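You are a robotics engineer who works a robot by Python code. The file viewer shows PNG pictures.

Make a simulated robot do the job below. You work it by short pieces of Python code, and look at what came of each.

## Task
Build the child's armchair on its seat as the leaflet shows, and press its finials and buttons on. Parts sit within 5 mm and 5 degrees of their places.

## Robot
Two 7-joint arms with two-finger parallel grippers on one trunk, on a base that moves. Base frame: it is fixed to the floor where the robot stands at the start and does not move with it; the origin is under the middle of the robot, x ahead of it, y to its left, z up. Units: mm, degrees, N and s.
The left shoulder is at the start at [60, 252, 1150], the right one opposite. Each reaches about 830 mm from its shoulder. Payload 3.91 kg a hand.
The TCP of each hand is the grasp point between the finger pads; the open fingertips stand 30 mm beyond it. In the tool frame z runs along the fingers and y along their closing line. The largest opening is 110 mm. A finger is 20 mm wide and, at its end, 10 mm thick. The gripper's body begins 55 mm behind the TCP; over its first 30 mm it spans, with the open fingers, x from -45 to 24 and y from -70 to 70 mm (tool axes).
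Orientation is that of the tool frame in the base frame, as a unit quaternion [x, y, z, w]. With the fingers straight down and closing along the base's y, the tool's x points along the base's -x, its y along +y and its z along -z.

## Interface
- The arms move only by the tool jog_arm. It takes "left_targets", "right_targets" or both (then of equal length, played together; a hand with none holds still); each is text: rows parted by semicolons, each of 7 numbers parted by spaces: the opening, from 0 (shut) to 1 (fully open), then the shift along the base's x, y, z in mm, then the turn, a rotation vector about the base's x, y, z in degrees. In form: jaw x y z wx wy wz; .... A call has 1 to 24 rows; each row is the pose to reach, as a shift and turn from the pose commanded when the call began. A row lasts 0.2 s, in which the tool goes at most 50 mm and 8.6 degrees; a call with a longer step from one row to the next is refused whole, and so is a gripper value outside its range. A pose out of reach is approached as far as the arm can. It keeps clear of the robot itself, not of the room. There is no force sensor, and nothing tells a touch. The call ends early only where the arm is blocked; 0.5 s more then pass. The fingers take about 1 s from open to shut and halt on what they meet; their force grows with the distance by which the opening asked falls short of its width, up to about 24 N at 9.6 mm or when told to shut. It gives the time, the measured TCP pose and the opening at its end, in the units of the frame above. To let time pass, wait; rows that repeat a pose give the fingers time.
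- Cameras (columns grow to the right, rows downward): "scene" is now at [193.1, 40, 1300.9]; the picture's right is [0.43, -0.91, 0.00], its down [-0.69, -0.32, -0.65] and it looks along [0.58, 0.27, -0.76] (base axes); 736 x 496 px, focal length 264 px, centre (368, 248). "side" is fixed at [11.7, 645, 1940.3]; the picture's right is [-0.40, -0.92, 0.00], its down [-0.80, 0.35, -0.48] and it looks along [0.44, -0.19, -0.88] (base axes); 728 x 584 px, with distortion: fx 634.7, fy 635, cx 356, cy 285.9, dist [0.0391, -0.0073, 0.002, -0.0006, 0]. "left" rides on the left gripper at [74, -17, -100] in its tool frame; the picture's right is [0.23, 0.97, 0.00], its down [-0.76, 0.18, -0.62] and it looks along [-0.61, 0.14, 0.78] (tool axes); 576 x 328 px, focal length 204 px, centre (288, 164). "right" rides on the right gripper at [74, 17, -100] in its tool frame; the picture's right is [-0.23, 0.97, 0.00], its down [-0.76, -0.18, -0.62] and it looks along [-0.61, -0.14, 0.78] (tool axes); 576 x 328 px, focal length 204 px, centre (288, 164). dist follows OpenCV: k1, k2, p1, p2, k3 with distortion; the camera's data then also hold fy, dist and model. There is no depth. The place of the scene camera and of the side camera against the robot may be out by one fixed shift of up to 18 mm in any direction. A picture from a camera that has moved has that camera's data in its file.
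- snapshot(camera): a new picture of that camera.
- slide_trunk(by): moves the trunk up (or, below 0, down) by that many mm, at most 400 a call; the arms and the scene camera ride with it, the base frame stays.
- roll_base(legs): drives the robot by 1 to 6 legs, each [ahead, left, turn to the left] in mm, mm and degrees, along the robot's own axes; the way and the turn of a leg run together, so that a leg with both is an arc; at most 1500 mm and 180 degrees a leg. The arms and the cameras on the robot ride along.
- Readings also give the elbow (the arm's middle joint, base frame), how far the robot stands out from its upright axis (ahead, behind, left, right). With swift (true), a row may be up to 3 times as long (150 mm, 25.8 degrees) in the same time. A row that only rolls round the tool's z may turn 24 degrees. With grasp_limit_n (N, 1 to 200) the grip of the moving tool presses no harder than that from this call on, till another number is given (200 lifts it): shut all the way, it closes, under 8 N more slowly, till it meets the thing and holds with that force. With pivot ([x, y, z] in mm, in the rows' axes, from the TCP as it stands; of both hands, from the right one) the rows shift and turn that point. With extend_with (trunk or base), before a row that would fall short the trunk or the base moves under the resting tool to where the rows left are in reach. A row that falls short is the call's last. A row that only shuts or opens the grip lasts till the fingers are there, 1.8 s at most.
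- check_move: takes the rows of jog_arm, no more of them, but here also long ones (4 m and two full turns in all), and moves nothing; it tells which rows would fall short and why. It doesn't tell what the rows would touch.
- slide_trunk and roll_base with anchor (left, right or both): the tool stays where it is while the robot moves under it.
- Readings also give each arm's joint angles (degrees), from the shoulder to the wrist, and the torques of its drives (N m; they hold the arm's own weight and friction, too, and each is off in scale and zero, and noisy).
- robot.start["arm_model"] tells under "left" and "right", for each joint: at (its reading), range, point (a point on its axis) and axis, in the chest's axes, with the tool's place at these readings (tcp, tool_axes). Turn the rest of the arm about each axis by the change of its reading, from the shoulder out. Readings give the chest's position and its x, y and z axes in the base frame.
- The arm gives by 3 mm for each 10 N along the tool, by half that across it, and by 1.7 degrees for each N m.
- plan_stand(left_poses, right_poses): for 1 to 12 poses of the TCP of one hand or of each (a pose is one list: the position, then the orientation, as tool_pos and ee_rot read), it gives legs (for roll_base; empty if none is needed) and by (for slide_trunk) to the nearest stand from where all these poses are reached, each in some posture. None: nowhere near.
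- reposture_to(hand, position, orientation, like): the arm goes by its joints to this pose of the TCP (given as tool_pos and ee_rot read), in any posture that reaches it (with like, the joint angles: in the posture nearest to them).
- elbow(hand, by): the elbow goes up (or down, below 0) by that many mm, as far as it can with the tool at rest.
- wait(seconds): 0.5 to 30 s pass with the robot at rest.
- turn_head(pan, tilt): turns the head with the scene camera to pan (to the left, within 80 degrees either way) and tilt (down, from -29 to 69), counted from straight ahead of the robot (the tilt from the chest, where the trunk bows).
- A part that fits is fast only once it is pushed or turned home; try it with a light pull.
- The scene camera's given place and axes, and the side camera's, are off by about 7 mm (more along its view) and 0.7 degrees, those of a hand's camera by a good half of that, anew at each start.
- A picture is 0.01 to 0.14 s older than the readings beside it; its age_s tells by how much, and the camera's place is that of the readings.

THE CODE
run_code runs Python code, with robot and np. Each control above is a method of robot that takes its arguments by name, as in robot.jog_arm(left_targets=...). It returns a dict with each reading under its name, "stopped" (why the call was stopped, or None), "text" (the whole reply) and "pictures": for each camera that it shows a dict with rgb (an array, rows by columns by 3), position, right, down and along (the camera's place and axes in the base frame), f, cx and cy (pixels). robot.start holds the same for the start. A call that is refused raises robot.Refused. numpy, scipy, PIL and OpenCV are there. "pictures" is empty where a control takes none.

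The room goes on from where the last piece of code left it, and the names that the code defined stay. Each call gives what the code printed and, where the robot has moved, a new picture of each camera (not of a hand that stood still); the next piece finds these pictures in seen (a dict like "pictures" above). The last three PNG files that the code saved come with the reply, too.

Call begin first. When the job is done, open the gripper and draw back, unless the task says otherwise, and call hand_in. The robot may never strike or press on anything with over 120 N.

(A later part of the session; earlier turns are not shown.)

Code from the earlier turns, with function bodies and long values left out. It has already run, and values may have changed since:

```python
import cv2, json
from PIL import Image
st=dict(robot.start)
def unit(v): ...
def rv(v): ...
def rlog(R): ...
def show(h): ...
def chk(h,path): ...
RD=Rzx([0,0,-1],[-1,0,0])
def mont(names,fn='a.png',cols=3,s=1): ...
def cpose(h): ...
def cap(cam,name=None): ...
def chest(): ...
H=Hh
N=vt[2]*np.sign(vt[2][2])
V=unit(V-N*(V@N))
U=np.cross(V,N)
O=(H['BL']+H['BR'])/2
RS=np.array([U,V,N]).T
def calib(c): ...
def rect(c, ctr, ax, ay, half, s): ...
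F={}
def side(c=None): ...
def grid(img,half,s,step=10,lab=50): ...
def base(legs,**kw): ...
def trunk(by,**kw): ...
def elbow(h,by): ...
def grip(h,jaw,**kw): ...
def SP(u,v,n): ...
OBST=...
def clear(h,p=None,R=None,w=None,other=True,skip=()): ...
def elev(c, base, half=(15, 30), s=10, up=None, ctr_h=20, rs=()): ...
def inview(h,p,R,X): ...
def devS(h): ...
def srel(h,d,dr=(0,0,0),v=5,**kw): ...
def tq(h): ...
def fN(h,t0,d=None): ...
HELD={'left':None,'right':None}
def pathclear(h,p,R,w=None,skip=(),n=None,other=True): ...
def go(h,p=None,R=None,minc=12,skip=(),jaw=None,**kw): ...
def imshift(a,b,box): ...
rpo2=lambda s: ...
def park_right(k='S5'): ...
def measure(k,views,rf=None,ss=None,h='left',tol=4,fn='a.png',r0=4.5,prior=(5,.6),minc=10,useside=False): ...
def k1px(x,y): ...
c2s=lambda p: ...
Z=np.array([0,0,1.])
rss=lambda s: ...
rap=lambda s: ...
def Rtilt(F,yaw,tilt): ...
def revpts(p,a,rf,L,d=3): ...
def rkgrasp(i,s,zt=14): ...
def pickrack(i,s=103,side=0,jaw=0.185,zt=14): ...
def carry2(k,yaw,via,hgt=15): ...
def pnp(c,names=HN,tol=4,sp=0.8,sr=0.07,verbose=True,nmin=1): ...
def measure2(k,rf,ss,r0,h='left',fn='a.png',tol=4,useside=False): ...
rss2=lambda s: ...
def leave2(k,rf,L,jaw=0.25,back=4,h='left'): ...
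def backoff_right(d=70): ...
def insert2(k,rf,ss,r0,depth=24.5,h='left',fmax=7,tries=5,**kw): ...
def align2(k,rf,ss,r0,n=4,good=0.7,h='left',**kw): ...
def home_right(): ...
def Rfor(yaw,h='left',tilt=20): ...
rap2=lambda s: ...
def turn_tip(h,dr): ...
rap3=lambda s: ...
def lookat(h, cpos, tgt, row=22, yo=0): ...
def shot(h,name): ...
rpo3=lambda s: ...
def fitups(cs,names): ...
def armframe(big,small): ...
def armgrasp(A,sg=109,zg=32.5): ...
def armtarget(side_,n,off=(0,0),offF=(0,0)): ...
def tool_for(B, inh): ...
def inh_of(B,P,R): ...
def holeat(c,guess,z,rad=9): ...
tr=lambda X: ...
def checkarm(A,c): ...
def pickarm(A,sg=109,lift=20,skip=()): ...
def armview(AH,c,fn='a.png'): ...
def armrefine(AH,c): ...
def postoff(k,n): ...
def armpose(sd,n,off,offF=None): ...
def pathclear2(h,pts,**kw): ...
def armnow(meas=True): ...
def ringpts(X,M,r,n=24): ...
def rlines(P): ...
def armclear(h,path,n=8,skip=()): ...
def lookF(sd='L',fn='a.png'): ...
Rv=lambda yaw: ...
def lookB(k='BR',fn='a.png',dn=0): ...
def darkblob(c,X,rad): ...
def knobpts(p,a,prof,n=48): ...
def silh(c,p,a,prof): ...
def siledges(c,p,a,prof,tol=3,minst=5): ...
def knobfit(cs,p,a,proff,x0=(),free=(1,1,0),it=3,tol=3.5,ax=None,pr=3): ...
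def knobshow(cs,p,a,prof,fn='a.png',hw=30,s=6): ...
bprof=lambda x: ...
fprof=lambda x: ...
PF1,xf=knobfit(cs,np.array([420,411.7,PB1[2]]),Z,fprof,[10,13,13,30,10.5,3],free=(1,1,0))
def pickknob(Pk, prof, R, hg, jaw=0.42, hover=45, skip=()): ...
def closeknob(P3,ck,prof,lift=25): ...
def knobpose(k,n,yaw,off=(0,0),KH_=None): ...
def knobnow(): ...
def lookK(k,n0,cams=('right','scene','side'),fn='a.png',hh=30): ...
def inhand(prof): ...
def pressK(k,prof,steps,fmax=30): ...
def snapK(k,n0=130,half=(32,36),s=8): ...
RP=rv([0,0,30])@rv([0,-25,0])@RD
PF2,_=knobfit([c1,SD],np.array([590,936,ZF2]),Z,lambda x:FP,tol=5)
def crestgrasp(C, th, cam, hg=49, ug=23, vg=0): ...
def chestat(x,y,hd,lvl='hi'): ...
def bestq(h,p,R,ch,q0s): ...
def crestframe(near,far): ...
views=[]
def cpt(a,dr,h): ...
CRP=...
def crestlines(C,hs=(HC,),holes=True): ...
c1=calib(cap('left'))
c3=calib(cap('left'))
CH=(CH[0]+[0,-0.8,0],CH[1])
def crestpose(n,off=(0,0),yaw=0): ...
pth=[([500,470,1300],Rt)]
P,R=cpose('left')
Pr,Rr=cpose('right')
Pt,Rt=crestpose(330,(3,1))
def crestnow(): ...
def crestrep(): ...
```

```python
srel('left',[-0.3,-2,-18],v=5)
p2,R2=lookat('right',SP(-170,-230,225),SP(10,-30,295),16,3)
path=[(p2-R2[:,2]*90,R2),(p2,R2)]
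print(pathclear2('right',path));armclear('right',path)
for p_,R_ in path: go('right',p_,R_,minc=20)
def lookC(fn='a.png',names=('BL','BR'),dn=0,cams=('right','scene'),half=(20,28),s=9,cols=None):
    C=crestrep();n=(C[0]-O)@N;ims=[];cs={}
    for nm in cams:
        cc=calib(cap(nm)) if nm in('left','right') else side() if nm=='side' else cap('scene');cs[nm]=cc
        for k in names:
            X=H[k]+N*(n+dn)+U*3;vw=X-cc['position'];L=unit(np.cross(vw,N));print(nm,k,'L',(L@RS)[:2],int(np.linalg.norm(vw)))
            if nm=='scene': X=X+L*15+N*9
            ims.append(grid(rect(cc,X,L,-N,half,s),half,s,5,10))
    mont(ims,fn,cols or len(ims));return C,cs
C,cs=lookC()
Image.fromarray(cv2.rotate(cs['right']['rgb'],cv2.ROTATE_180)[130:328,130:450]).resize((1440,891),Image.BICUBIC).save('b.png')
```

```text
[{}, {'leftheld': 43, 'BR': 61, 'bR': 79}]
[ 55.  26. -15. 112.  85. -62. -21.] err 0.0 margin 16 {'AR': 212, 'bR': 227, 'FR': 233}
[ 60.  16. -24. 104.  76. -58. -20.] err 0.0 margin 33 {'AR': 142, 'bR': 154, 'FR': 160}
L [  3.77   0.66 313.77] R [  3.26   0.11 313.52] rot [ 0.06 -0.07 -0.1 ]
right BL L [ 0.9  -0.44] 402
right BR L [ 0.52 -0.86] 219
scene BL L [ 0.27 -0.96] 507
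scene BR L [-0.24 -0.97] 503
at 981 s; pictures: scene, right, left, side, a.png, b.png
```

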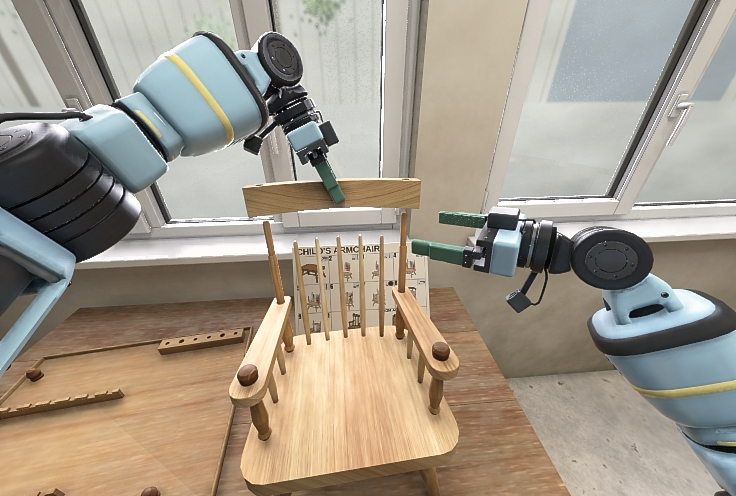

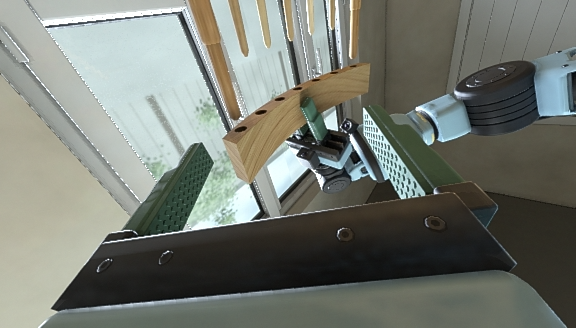

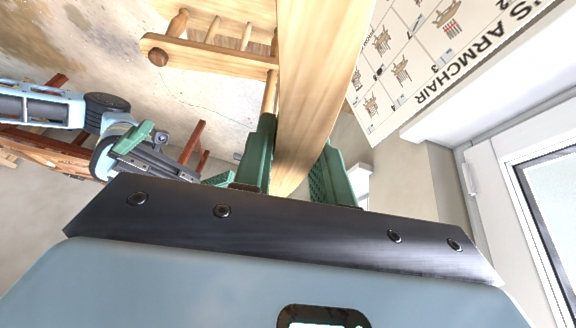

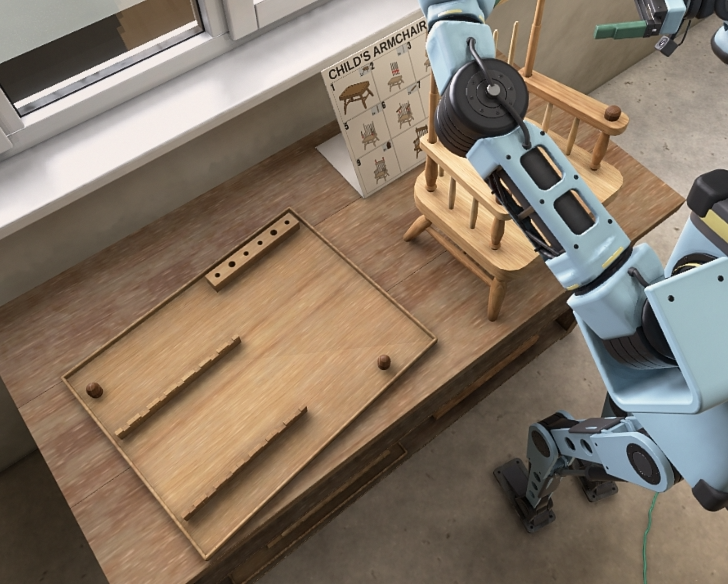

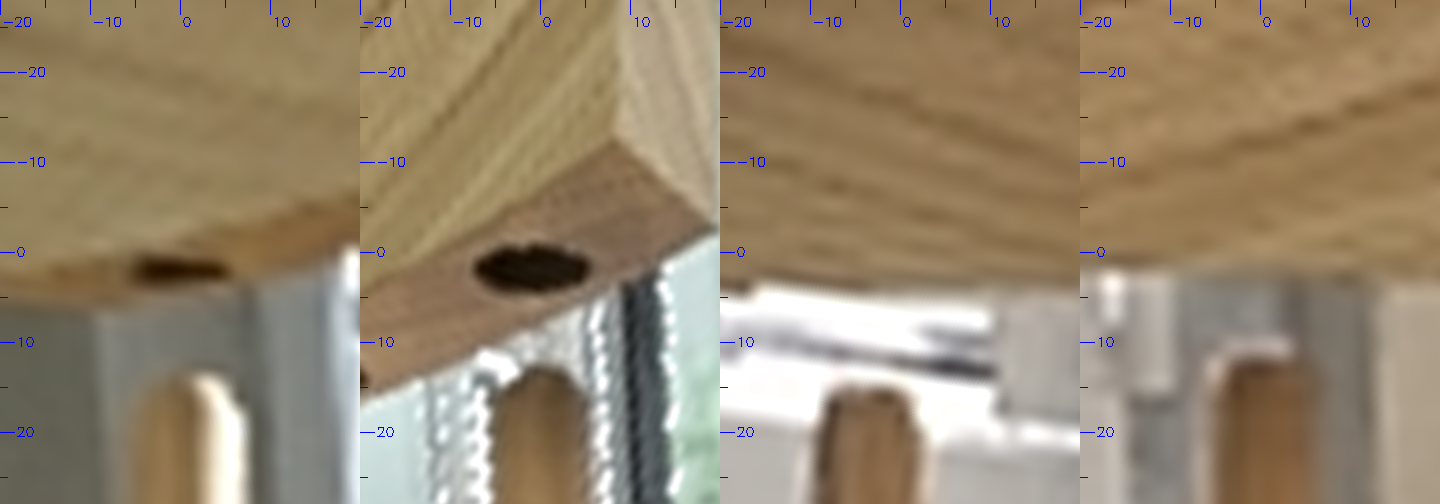

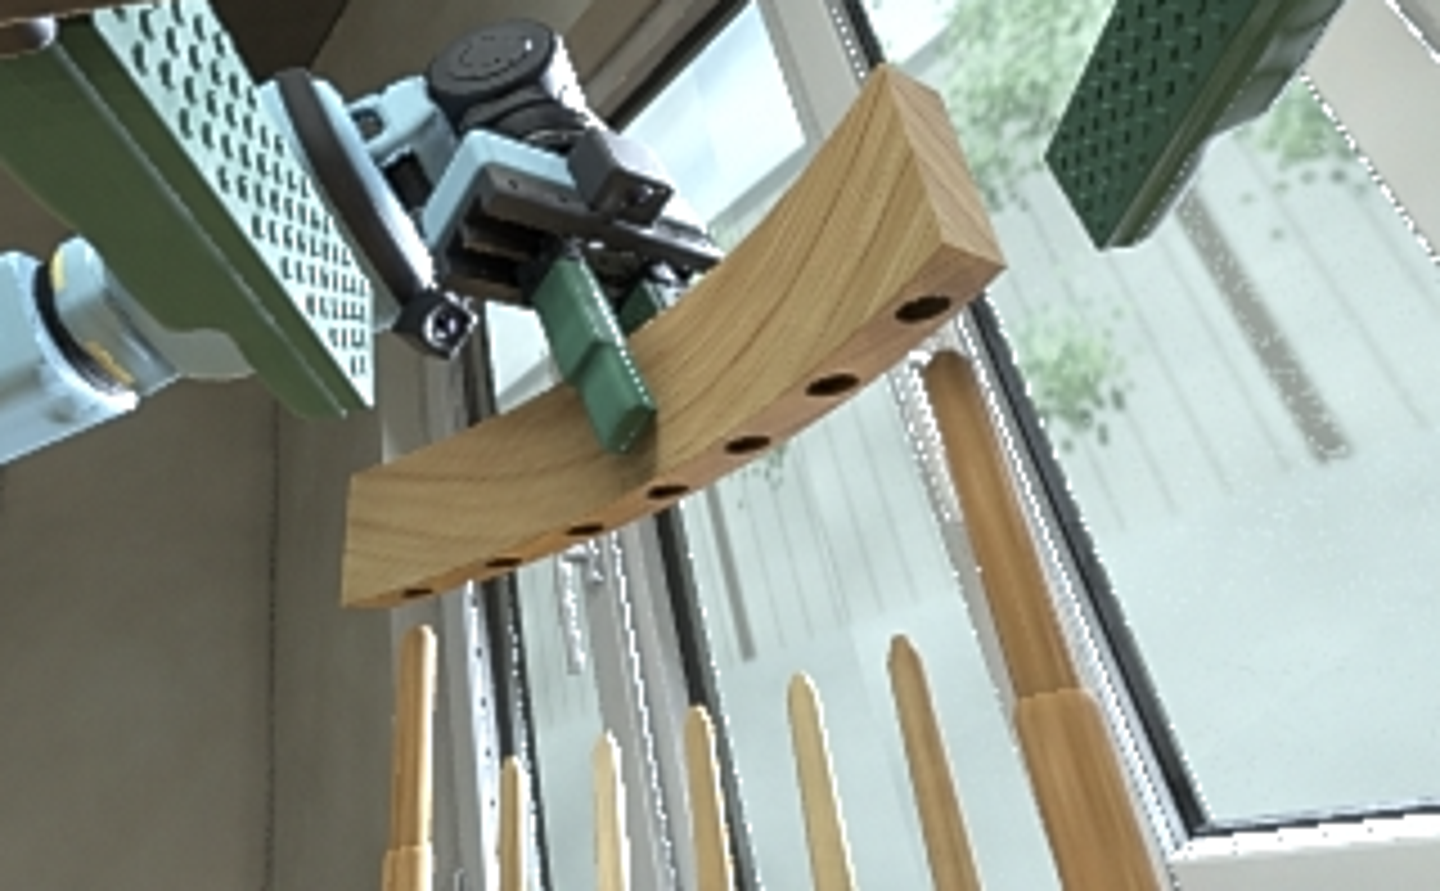

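```python
srel('left',[0.3,-0.8,-7],v=4)
C,cs=lookC('a.png',cams=('right',));cA=cs['right']
p3,R3=lookat('right',SP(-60,-320,230),SP(5,-100,295),18,0)
Pr,Rr=cpose('right');path=[(Pr-Rr[:,2]*40,Rr),(p3-R3[:,2]*20,R3),(p3,R3)]
print(pathclear2('right',path));armclear('right',path)
for p_,R_ in path: go('right',p_,R_,minc=15)
C,cs=lookC('b.png',cams=('right',));cB=cs['right']
```

```text
L [  4.55  -0.61 306.33] R [  3.81  -1.16 305.84] rot [ 0.11 -0.05 -0.15]
right BL L [ 0.9  -0.44] 400
right BR L [ 0.52 -0.86] 216
[{'leftheld': 82}, {'leftheld': 75, 'BR': 95}, {'leftheld': 63, 'BR': 83}]
[ 61.  27. -28. 108.  84. -52. -19.] err 0.0 margin 36 {'AR': 155, 'bR': 163, 'FR': 168}
[ 81.  11. -23.  49. 110. -82. -66.] err 0.0 margin 33 {'AR': 184, 'bR': 194, 'FR': 200}
[ 81.  10. -24.  49. 110. -81. -65.] err 0.0 margin 33 {'AR': 176, 'bR': 191, 'FR': 198}
L [  3.61  -0.29 305.89] R [  2.56  -0.84 305.6 ] rot [ 0.07  0.   -0.23]
right BL L [ 0.99 -0.14] 451
right BR L [ 0.95 -0.3 ] 214
at 984 s; pictures: scene, right, left, side, a.png, b.png
```

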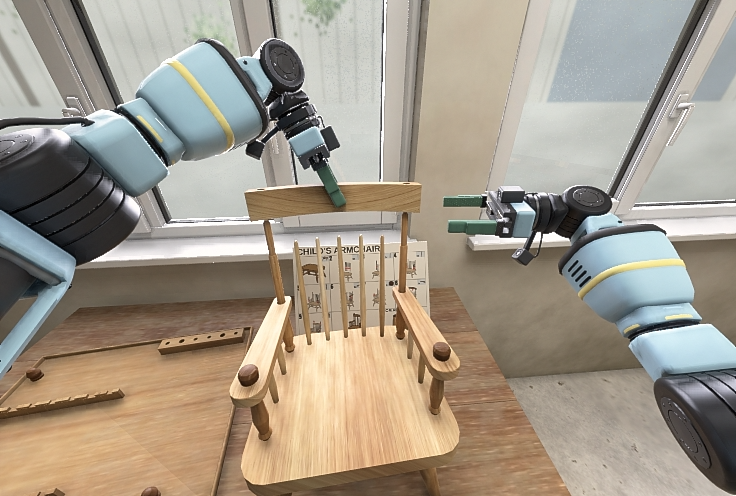

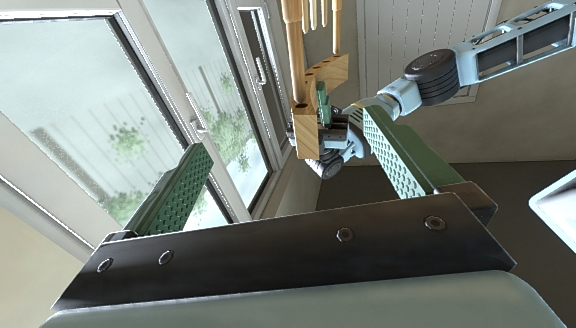

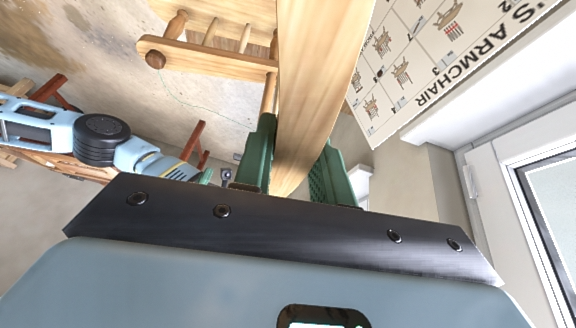

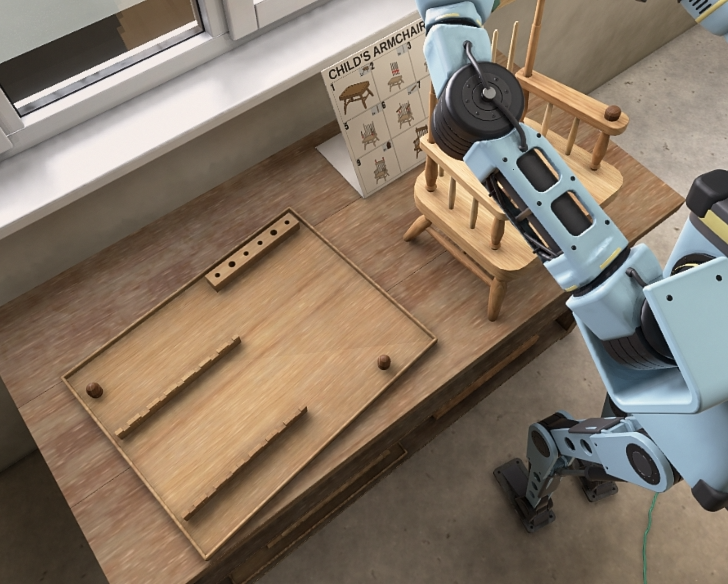

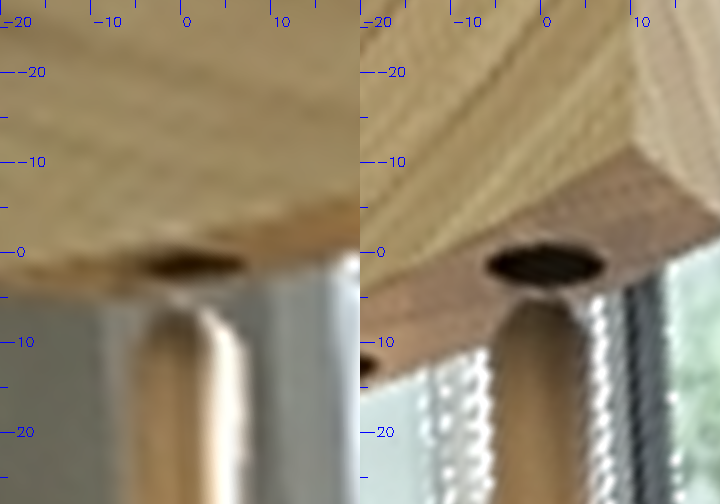

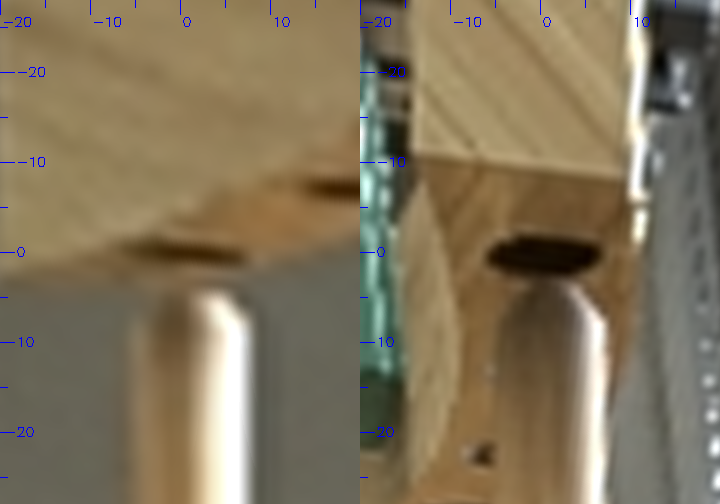

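```python
srel('left',[1.0,1.1,-1.5],v=3);t0=tq('left')
for d in (4,5,8,12):
    srel('left',[0,0,-d],v=3);f=fN('left',t0);print(round(f,1),devS('left'))
    if f>4: break
C,cs=lookC('a.png',cams=('right','scene'))
```

```text
0.2 (array([0.  , 1.57, 1.72]), array([ 0.23, -0.11,  0.03]))
-0.0 (array([0.31, 0.74, 0.42]), array([ 0.18, -0.05, -0.08]))
0.1 (array([0.21, 0.4 , 0.36]), array([ 0.18, -0.05, -0.08]))
-0.8 (array([ 0.1 , -0.36,  1.09]), array([ 0.18, -0.05, -0.08]))
L [  3.87  -0.3  275.47] R [  3.38  -0.85 274.69] rot [ 0.18  0.07 -0.1 ]
right BL L [ 0.99 -0.14] 447
right BR L [ 0.95 -0.3 ] 205
scene BL L [ 0.28 -0.96] 516
scene BR L [-0.24 -0.97] 512
at 990 s; pictures: scene, left, side, a.png
```

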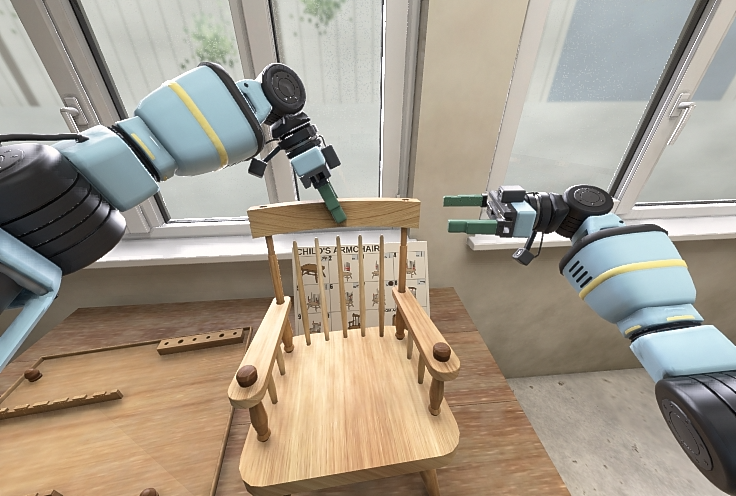

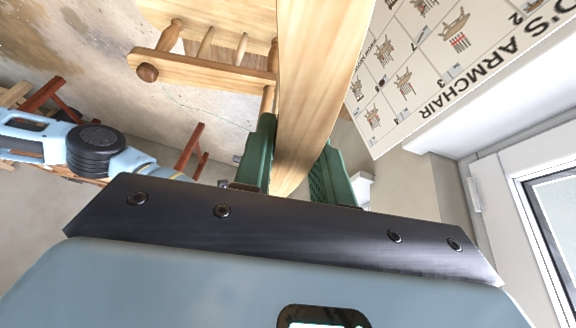

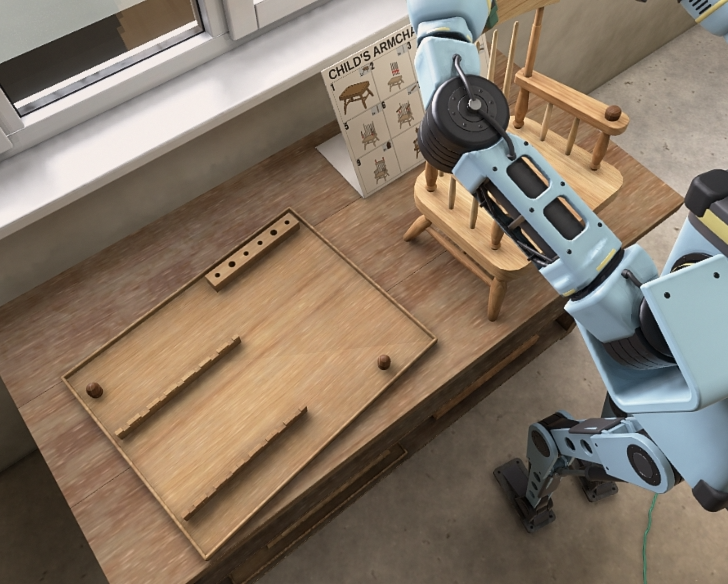

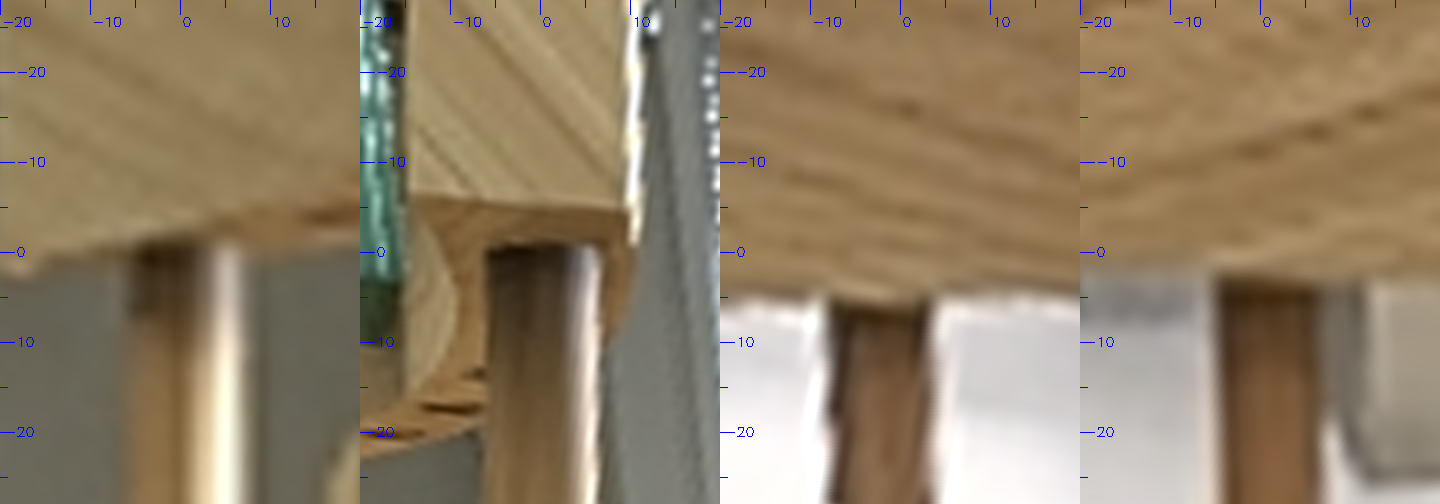

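```python
srel('left',[-0.3,0.3,-18],v=4);print(fN('left',t0))
p2,R2=lookat('right',SP(-150,-215,195),SP(15,-20,250),14,3)
Pr,Rr=cpose('right');path=[(Pr-Rr[:,2]*30,Rr),(p2-R2[:,2]*40,R2),(p2,R2)]
print(pathclear2('right',path));armclear('right',path)
for p_,R_ in path: go('right',p_,R_,minc=15)
SN=('S1','S2','S3','S4','S5')
C,cs=lookC('a.png',names=SN,cams=('right',),half=(15,20),s=10)
```

```text
-1.4807369837605986
[{'leftheld': 93}, {'leftheld': 57, 'BR': 74, 'AR': 76}, {'leftheld': 19, 'BR': 34, 'AR': 51}]
[ 81.  13. -24.  50. 112. -83. -65.] err 0.0 margin 32 {'AR': 179, 'bR': 195, 'FR': 201}
[ 59.  23. -28. 104.  84. -52. -25.] err 0.0 margin 37 {'AR': 148, 'bR': 157, 'FR': 163}
[ 61.  18. -32. 100.  80. -51. -25.] err 0.0 margin 40 {'AR': 119, 'bR': 127, 'FR': 133}
L [  3.59   0.54 256.8 ] R [  3.51  -0.02 256.65] rot [ 0.04 -0.   -0.  ]
right S1 L [ 0.87 -0.49] 344
right S2 L [ 0.83 -0.56] 313
right S3 L [ 0.77 -0.64] 282
right S4 L [ 0.7  -0.71] 250
right S5 L [ 0.62 -0.79] 218
at 994 s; pictures: scene, right, left, side, a.png
```

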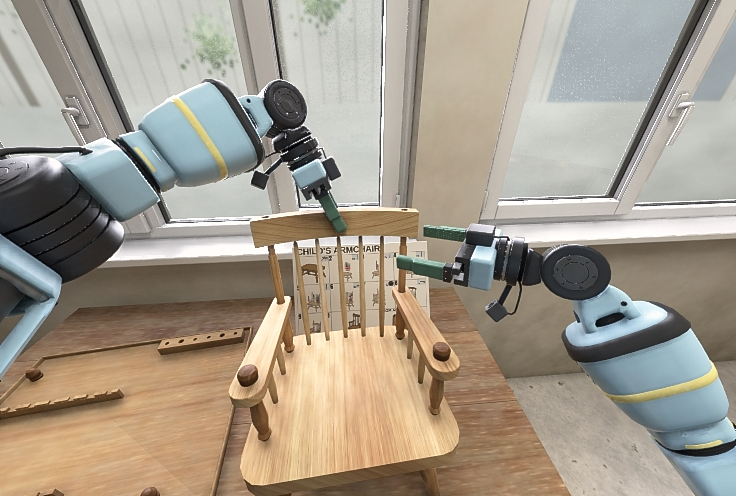

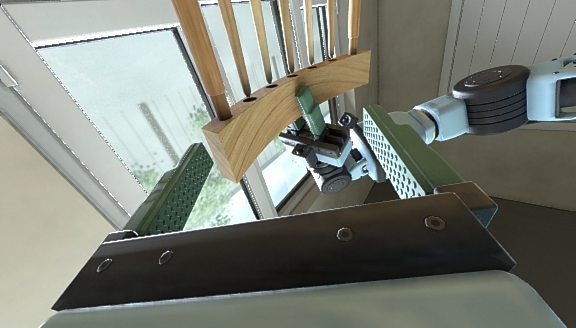

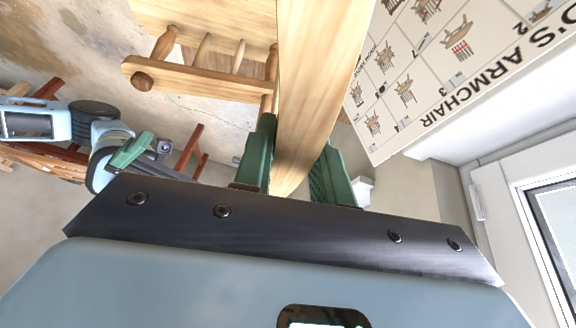

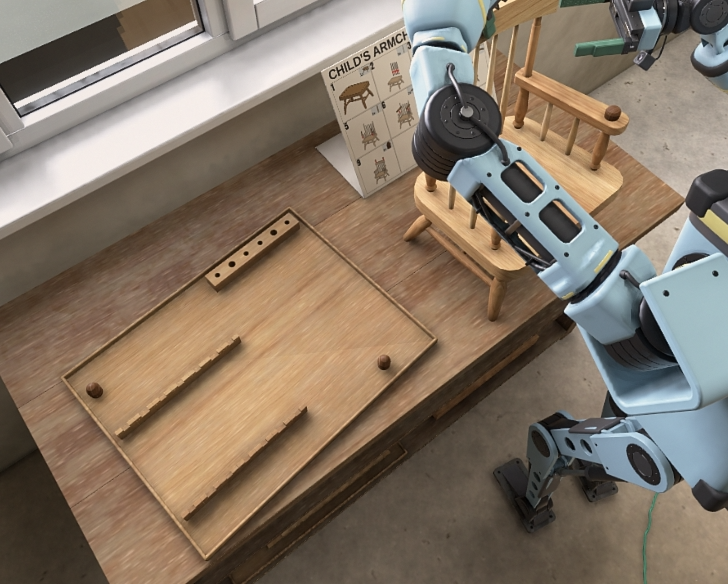

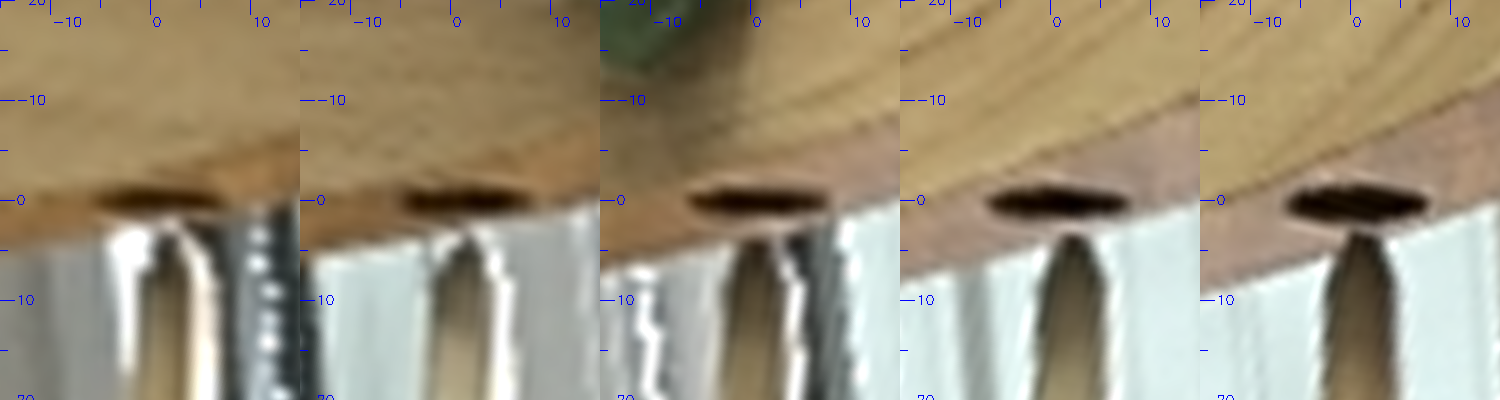

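```python
t0=tq('left')
for d in (5,6,6,2,2,2,2):
    srel('left',[0,0,-d],v=3);f=fN('left',t0);C=crestnow();print(round(f,1),round((C[0]-O)@N,1),devS('left'))
    if f>7: break
C,cs=lookC('a.png',names=('BL',)+SN+('BR',),cams=('right',),half=(14,20),s=8)
```

```text
0.1 252.1 (array([-0.56, -0.46,  0.76]), array([ 0.18, -0.05, -0.08]))
-0.5 246.2 (array([-0.46,  1.24,  1.84]), array([ 0.23, -0.11,  0.03]))
-0.5 239.9 (array([-1.73,  1.12,  0.57]), array([ 0.23, -0.11,  0.03]))
-0.2 239.3 (array([-0.11,  1.35,  2.84]), array([ 0.23, -0.11,  0.03]))
-0.2 235.9 (array([-1.99,  0.6 ,  0.52]), array([ 0.18, -0.05, -0.08]))
4.1 235.2 (array([-0.32,  0.35,  0.89]), array([-0.21,  0.08, -0.2 ]))
7.4 235.1 (array([-0.53,  1.93,  4.48]), array([-0.21,  0.26, -0.14]))
L [  2.96   1.84 234.84] R [  2.92   1.29 235.28] rot [-0.1   0.08  0.  ]
right BL L [ 0.91 -0.41] 373
right S1 L [ 0.87 -0.49] 342
right S2 L [ 0.83 -0.56] 310
right S3 L [ 0.77 -0.64] 279
right S4 L [ 0.7  -0.71] 246
right S5 L [ 0.61 -0.79] 214
right BR L [ 0.5  -0.87] 181
at 998 s; pictures: scene, left, side, a.png
```

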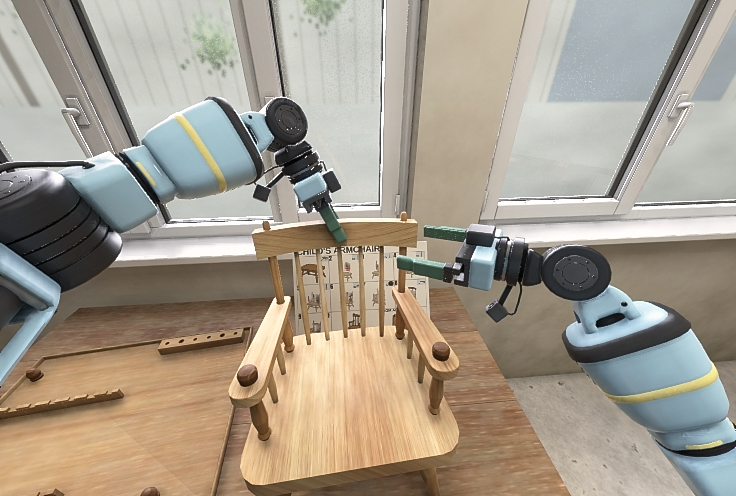

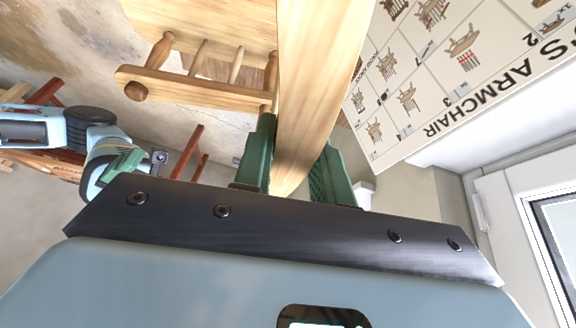

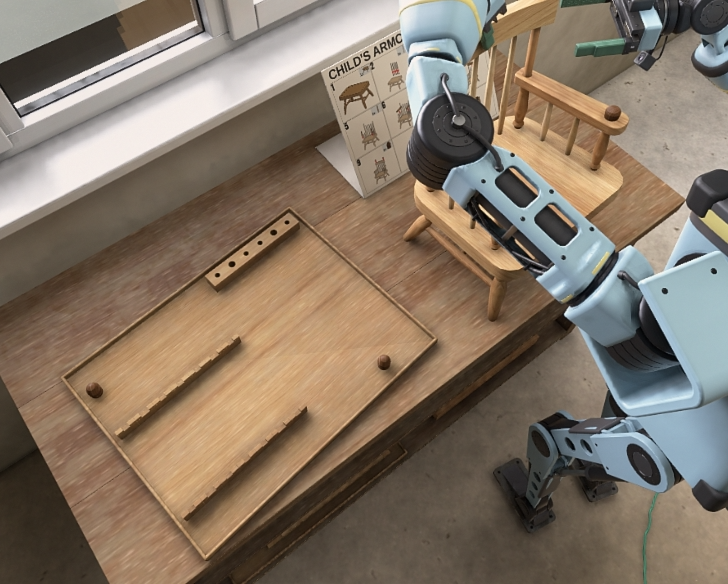

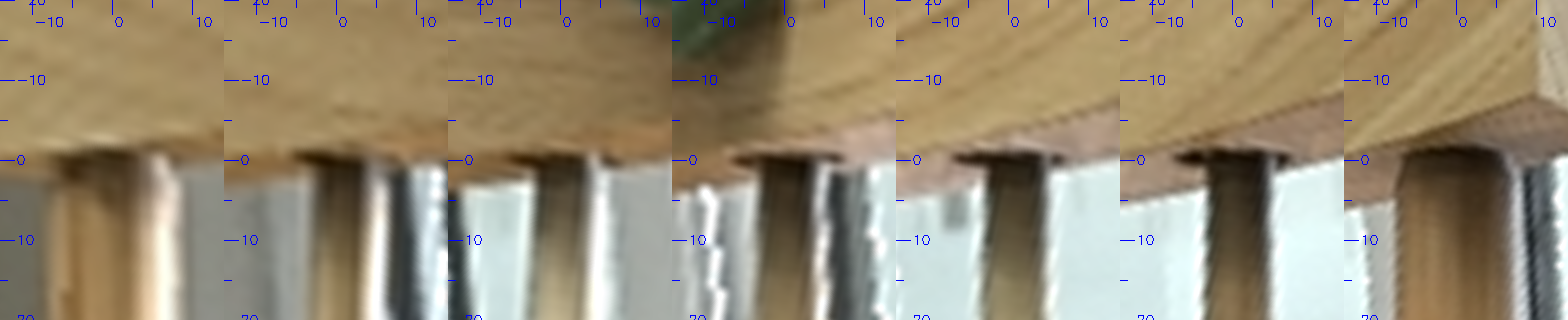

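```python
srel('left',[0,0,2.5],v=3);grip('left',0.45);HELD['left']=None
CF=(SP(3,0.7,235),RS);OBST['crest']=CRP@CF[1].T+CF[0]
Pr,Rr=cpose('right');print(go('right',Pr-Rr[:,2]*50,Rr,minc=8))
P,R=cpose('left');print(go('left',P+N*62,R,v=10,minc=8));print(go('left',P+N*70-U*130+V*30,R,v=25));show('left')
c=calib(cap('right','cr_done'));Image.fromarray(cv2.rotate(c['rgb'],cv2.ROTATE_180)[130:328,130:450]).resize((1440,891),Image.BICUBIC).save('b.png')
# finial shape from the best low views
ims=[]
for cc in (c3,c1,views[1]):
    d=PF2-cc['position'];print(int(np.linalg.norm(d)),np.degrees(np.arcsin(-d[2]/np.linalg.norm(d))));ims.append(elev(cc,PF2,(22,30),9,Z,18))
mont(ims,cols=3)
```

```text
width 49.1 None []
{'crest': 43, 'BR': 59, 'AR': 66}
{'crest': 12, 'S3': 17, 'S4': 29}
{'crest': 22, 'S3': 51, 'S2': 58}
left p [ 617.6  102.9 1293.3] z [ 0.03 -0.42 -0.91] x [-0.31  0.86 -0.4 ] w 49.1 q [126.7, 42.4, -86.9, 90.5, 122.7, -88.3, -16.8] el [416.7, 395.5, 1356.9]
451 15.82420742898754
447 13.455403236828657
461 34.51095249832664
at 1004 s; pictures: scene, right, left, side, b.png, a.png
```

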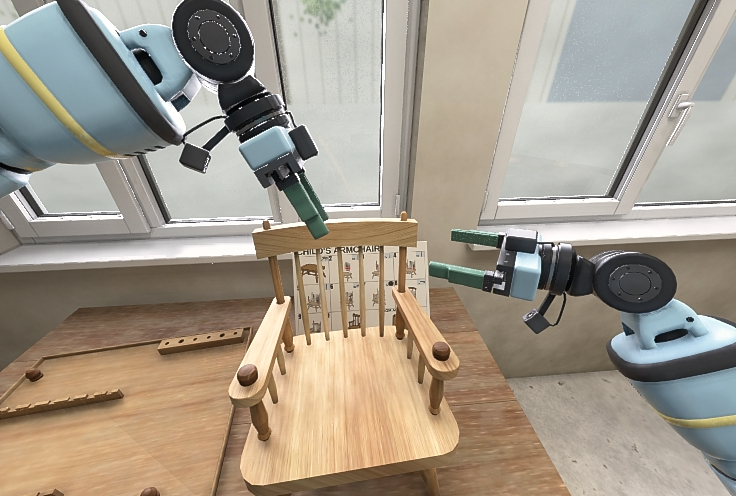

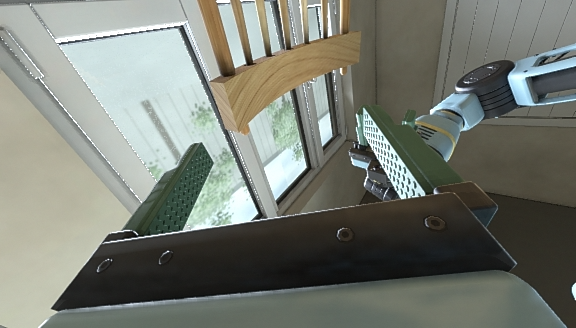

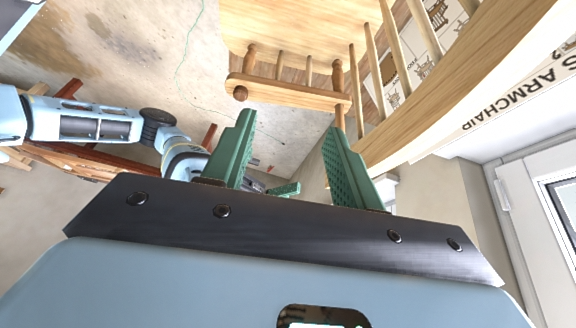

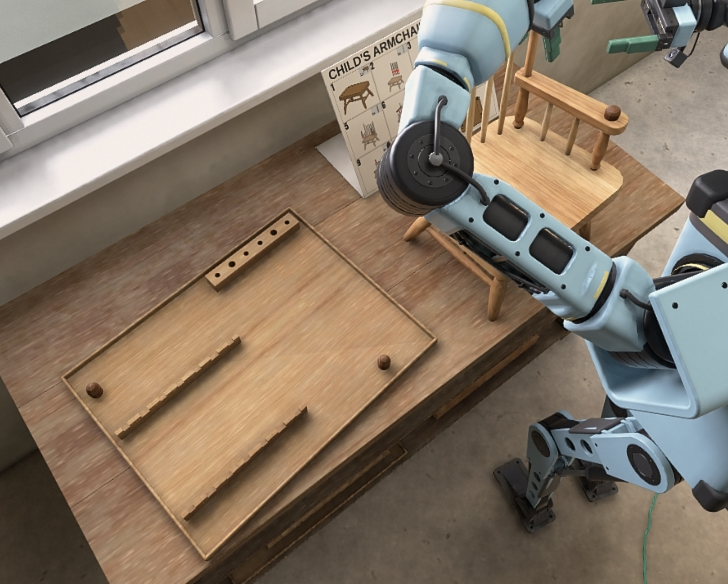

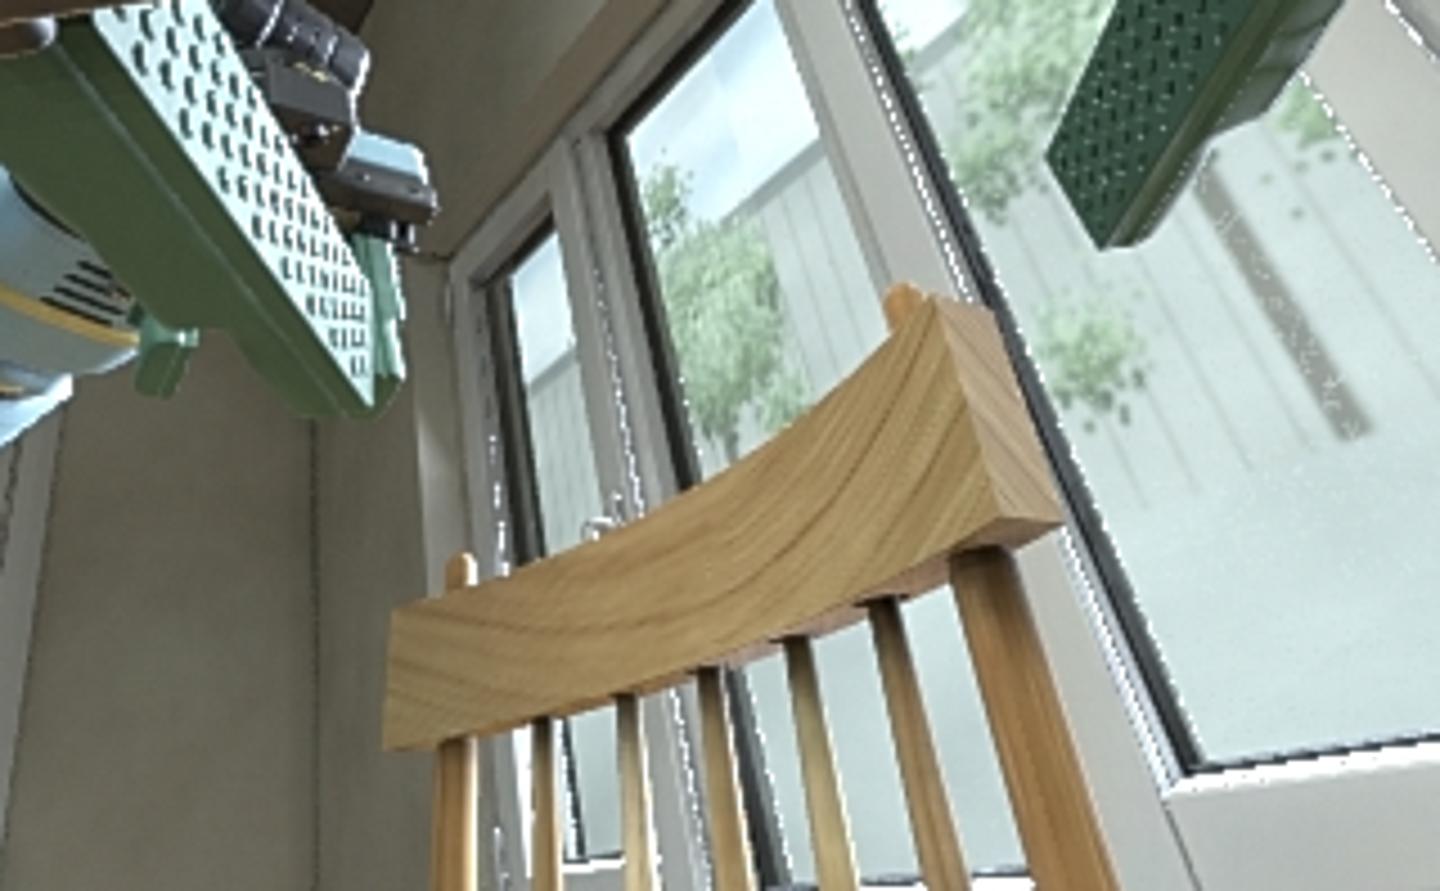

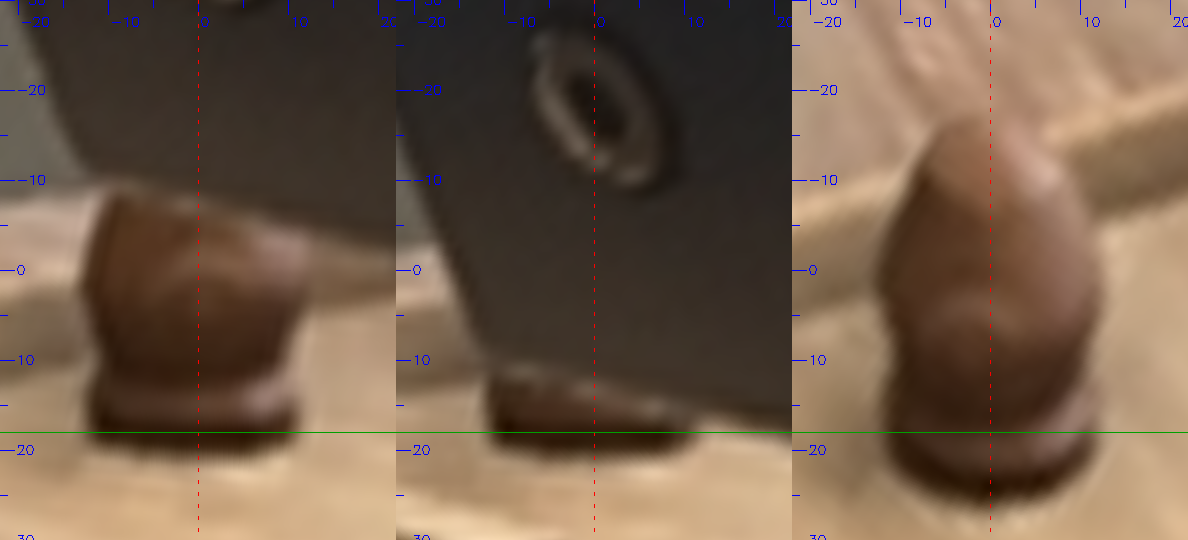

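```python
Pr,Rr=cpose('right');print(go('right',[540,-330,1200],Rr));print(go('right',[490,-490,1150],RP))
print(go('left',[590,160,1280],rv([0,0,10])@rv([0,-20,0])@RD,v=30))
P,R=cpose('left');print(pathclear('left',P+[-105,180,0],R));Pr,Rr=cpose('right');print(pathclear('right',Pr+[-105,180,0],Rr))
base([[-105,180,0]]);show('left')
FP=[(0,12),(4,12),(17,12.8),(22,11.5),(28,8.3),(34,2)]
def fingrasp(yaw,th=35,zr=19.5):
    R=rv([0,0,yaw])@rv([0,-th,0])@RD;return Z*17-R[:,2]*zr,R
hg,Rg=fingrasp(0);print(hg)
pth=[([470,400,1050],rv([0,-20,0])@RD),(PF1+hg+Z*60,Rg),(PF1+hg,Rg)]
print(pathclear2('left',pth));armclear('left',pth);chk('left',pth)
```

```text
{'crest': 87, 'AR': 93, 'bR': 96}
{}
{'crest': 74, 'BL': 75, 'S1': 96}
{'crest': 80, 'BL': 89}
{}
None [] [46.6, 121.1, -1.0] [46.0, 121.2, 1248.6] [462.0, 280.0, 541.0, 652.0]
left p [ 487.6  337.8 1280. ] z [ 0.34  0.06 -0.94] x [-0.93 -0.16 -0.34] w 49.1 q [143.0, 45.9, -102.8, 110.2, 103.5, -90.9, 72.3] el [266.6, 587.7, 1402.1]
[-11.18   0.    32.97]
[{}, {'fin1': 38}, {'fin1': 11}]
[ 123.   63. -118.  128.   73.  -69.   69.] err 0.0 margin 16 {'AL': 192, 'bL': 198, 'FL': 203}
[  89.   63. -128.  129.    9.  -60.  102.] err 0.0 margin 11 {'AL': 176, 'fin1': 182, 'bL': 189}
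[  81.   58. -128.  120.    2.  -56.  109.] err 0.0 margin 16 {'fin1': 131, 'seat': 186, 'AL': 214}
every row is in reach
at 1014 s; pictures: scene, right, left, side
```

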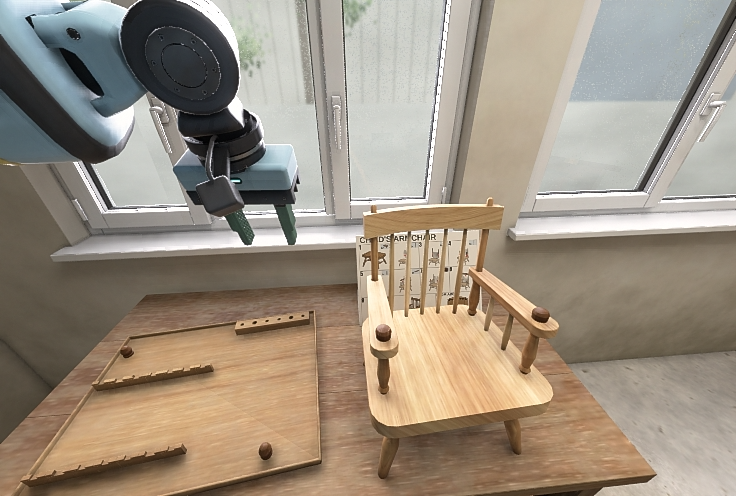

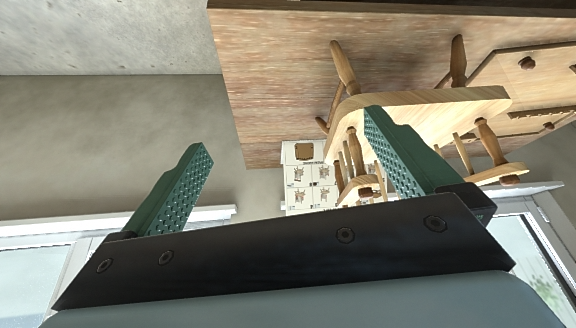

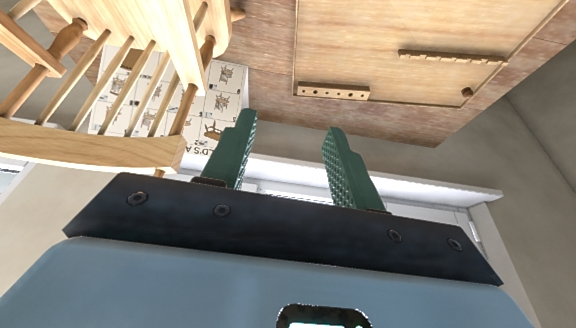

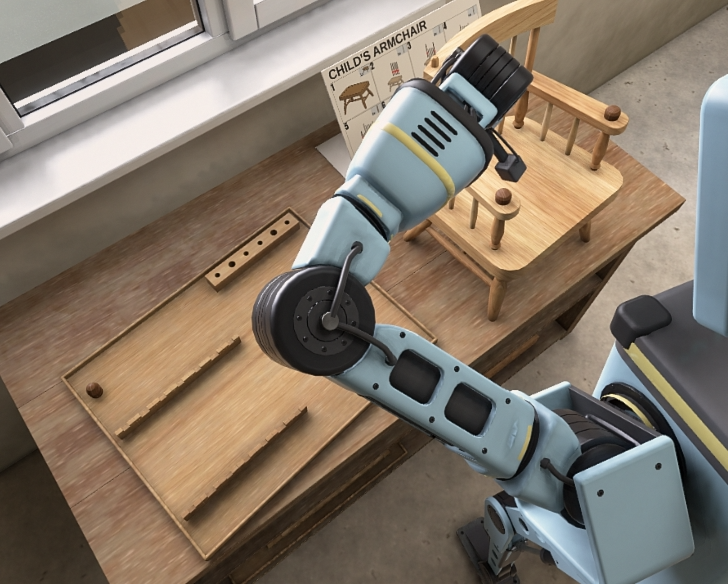

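```python
OBST['rim']=np.array([F['trayFL'][0]*0+[0,0,0]])+1e4
print(go('left',*pth[0]));print(go('left',PF1+hg+Z*70,Rg));cf1=calib(cap('left','f11'));show('left')
print(go('left',PF1+hg+Z*25+[-20,0,0],Rg,v=15));cf2=calib(cap('left','f12'))
OBST.pop('rim')
mont([elev(cc,PF1,(22,32),11,Z,16) for cc in(cf1,cf2)],cols=2)
d=PF1+Z*17-cf2['position'];print(np.linalg.norm(d),np.degrees(np.arcsin(-d[2]/np.linalg.norm(d))))
```

```text
{}
{'fin1': 47}
left p [409.2 411.7 869.6] z [ 0.57 -0.   -0.82] x [-0.82 -0.   -0.57] w 49.1 q [85.8, 65.5, -121.5, 130.8, 11.9, -60.6, 97.5] el [221.5, 663.5, 1185.4]
{'fin1': 20}
167.49138242471085 29.397071046206555
at 1019 s; pictures: scene, left, side, a.png
```

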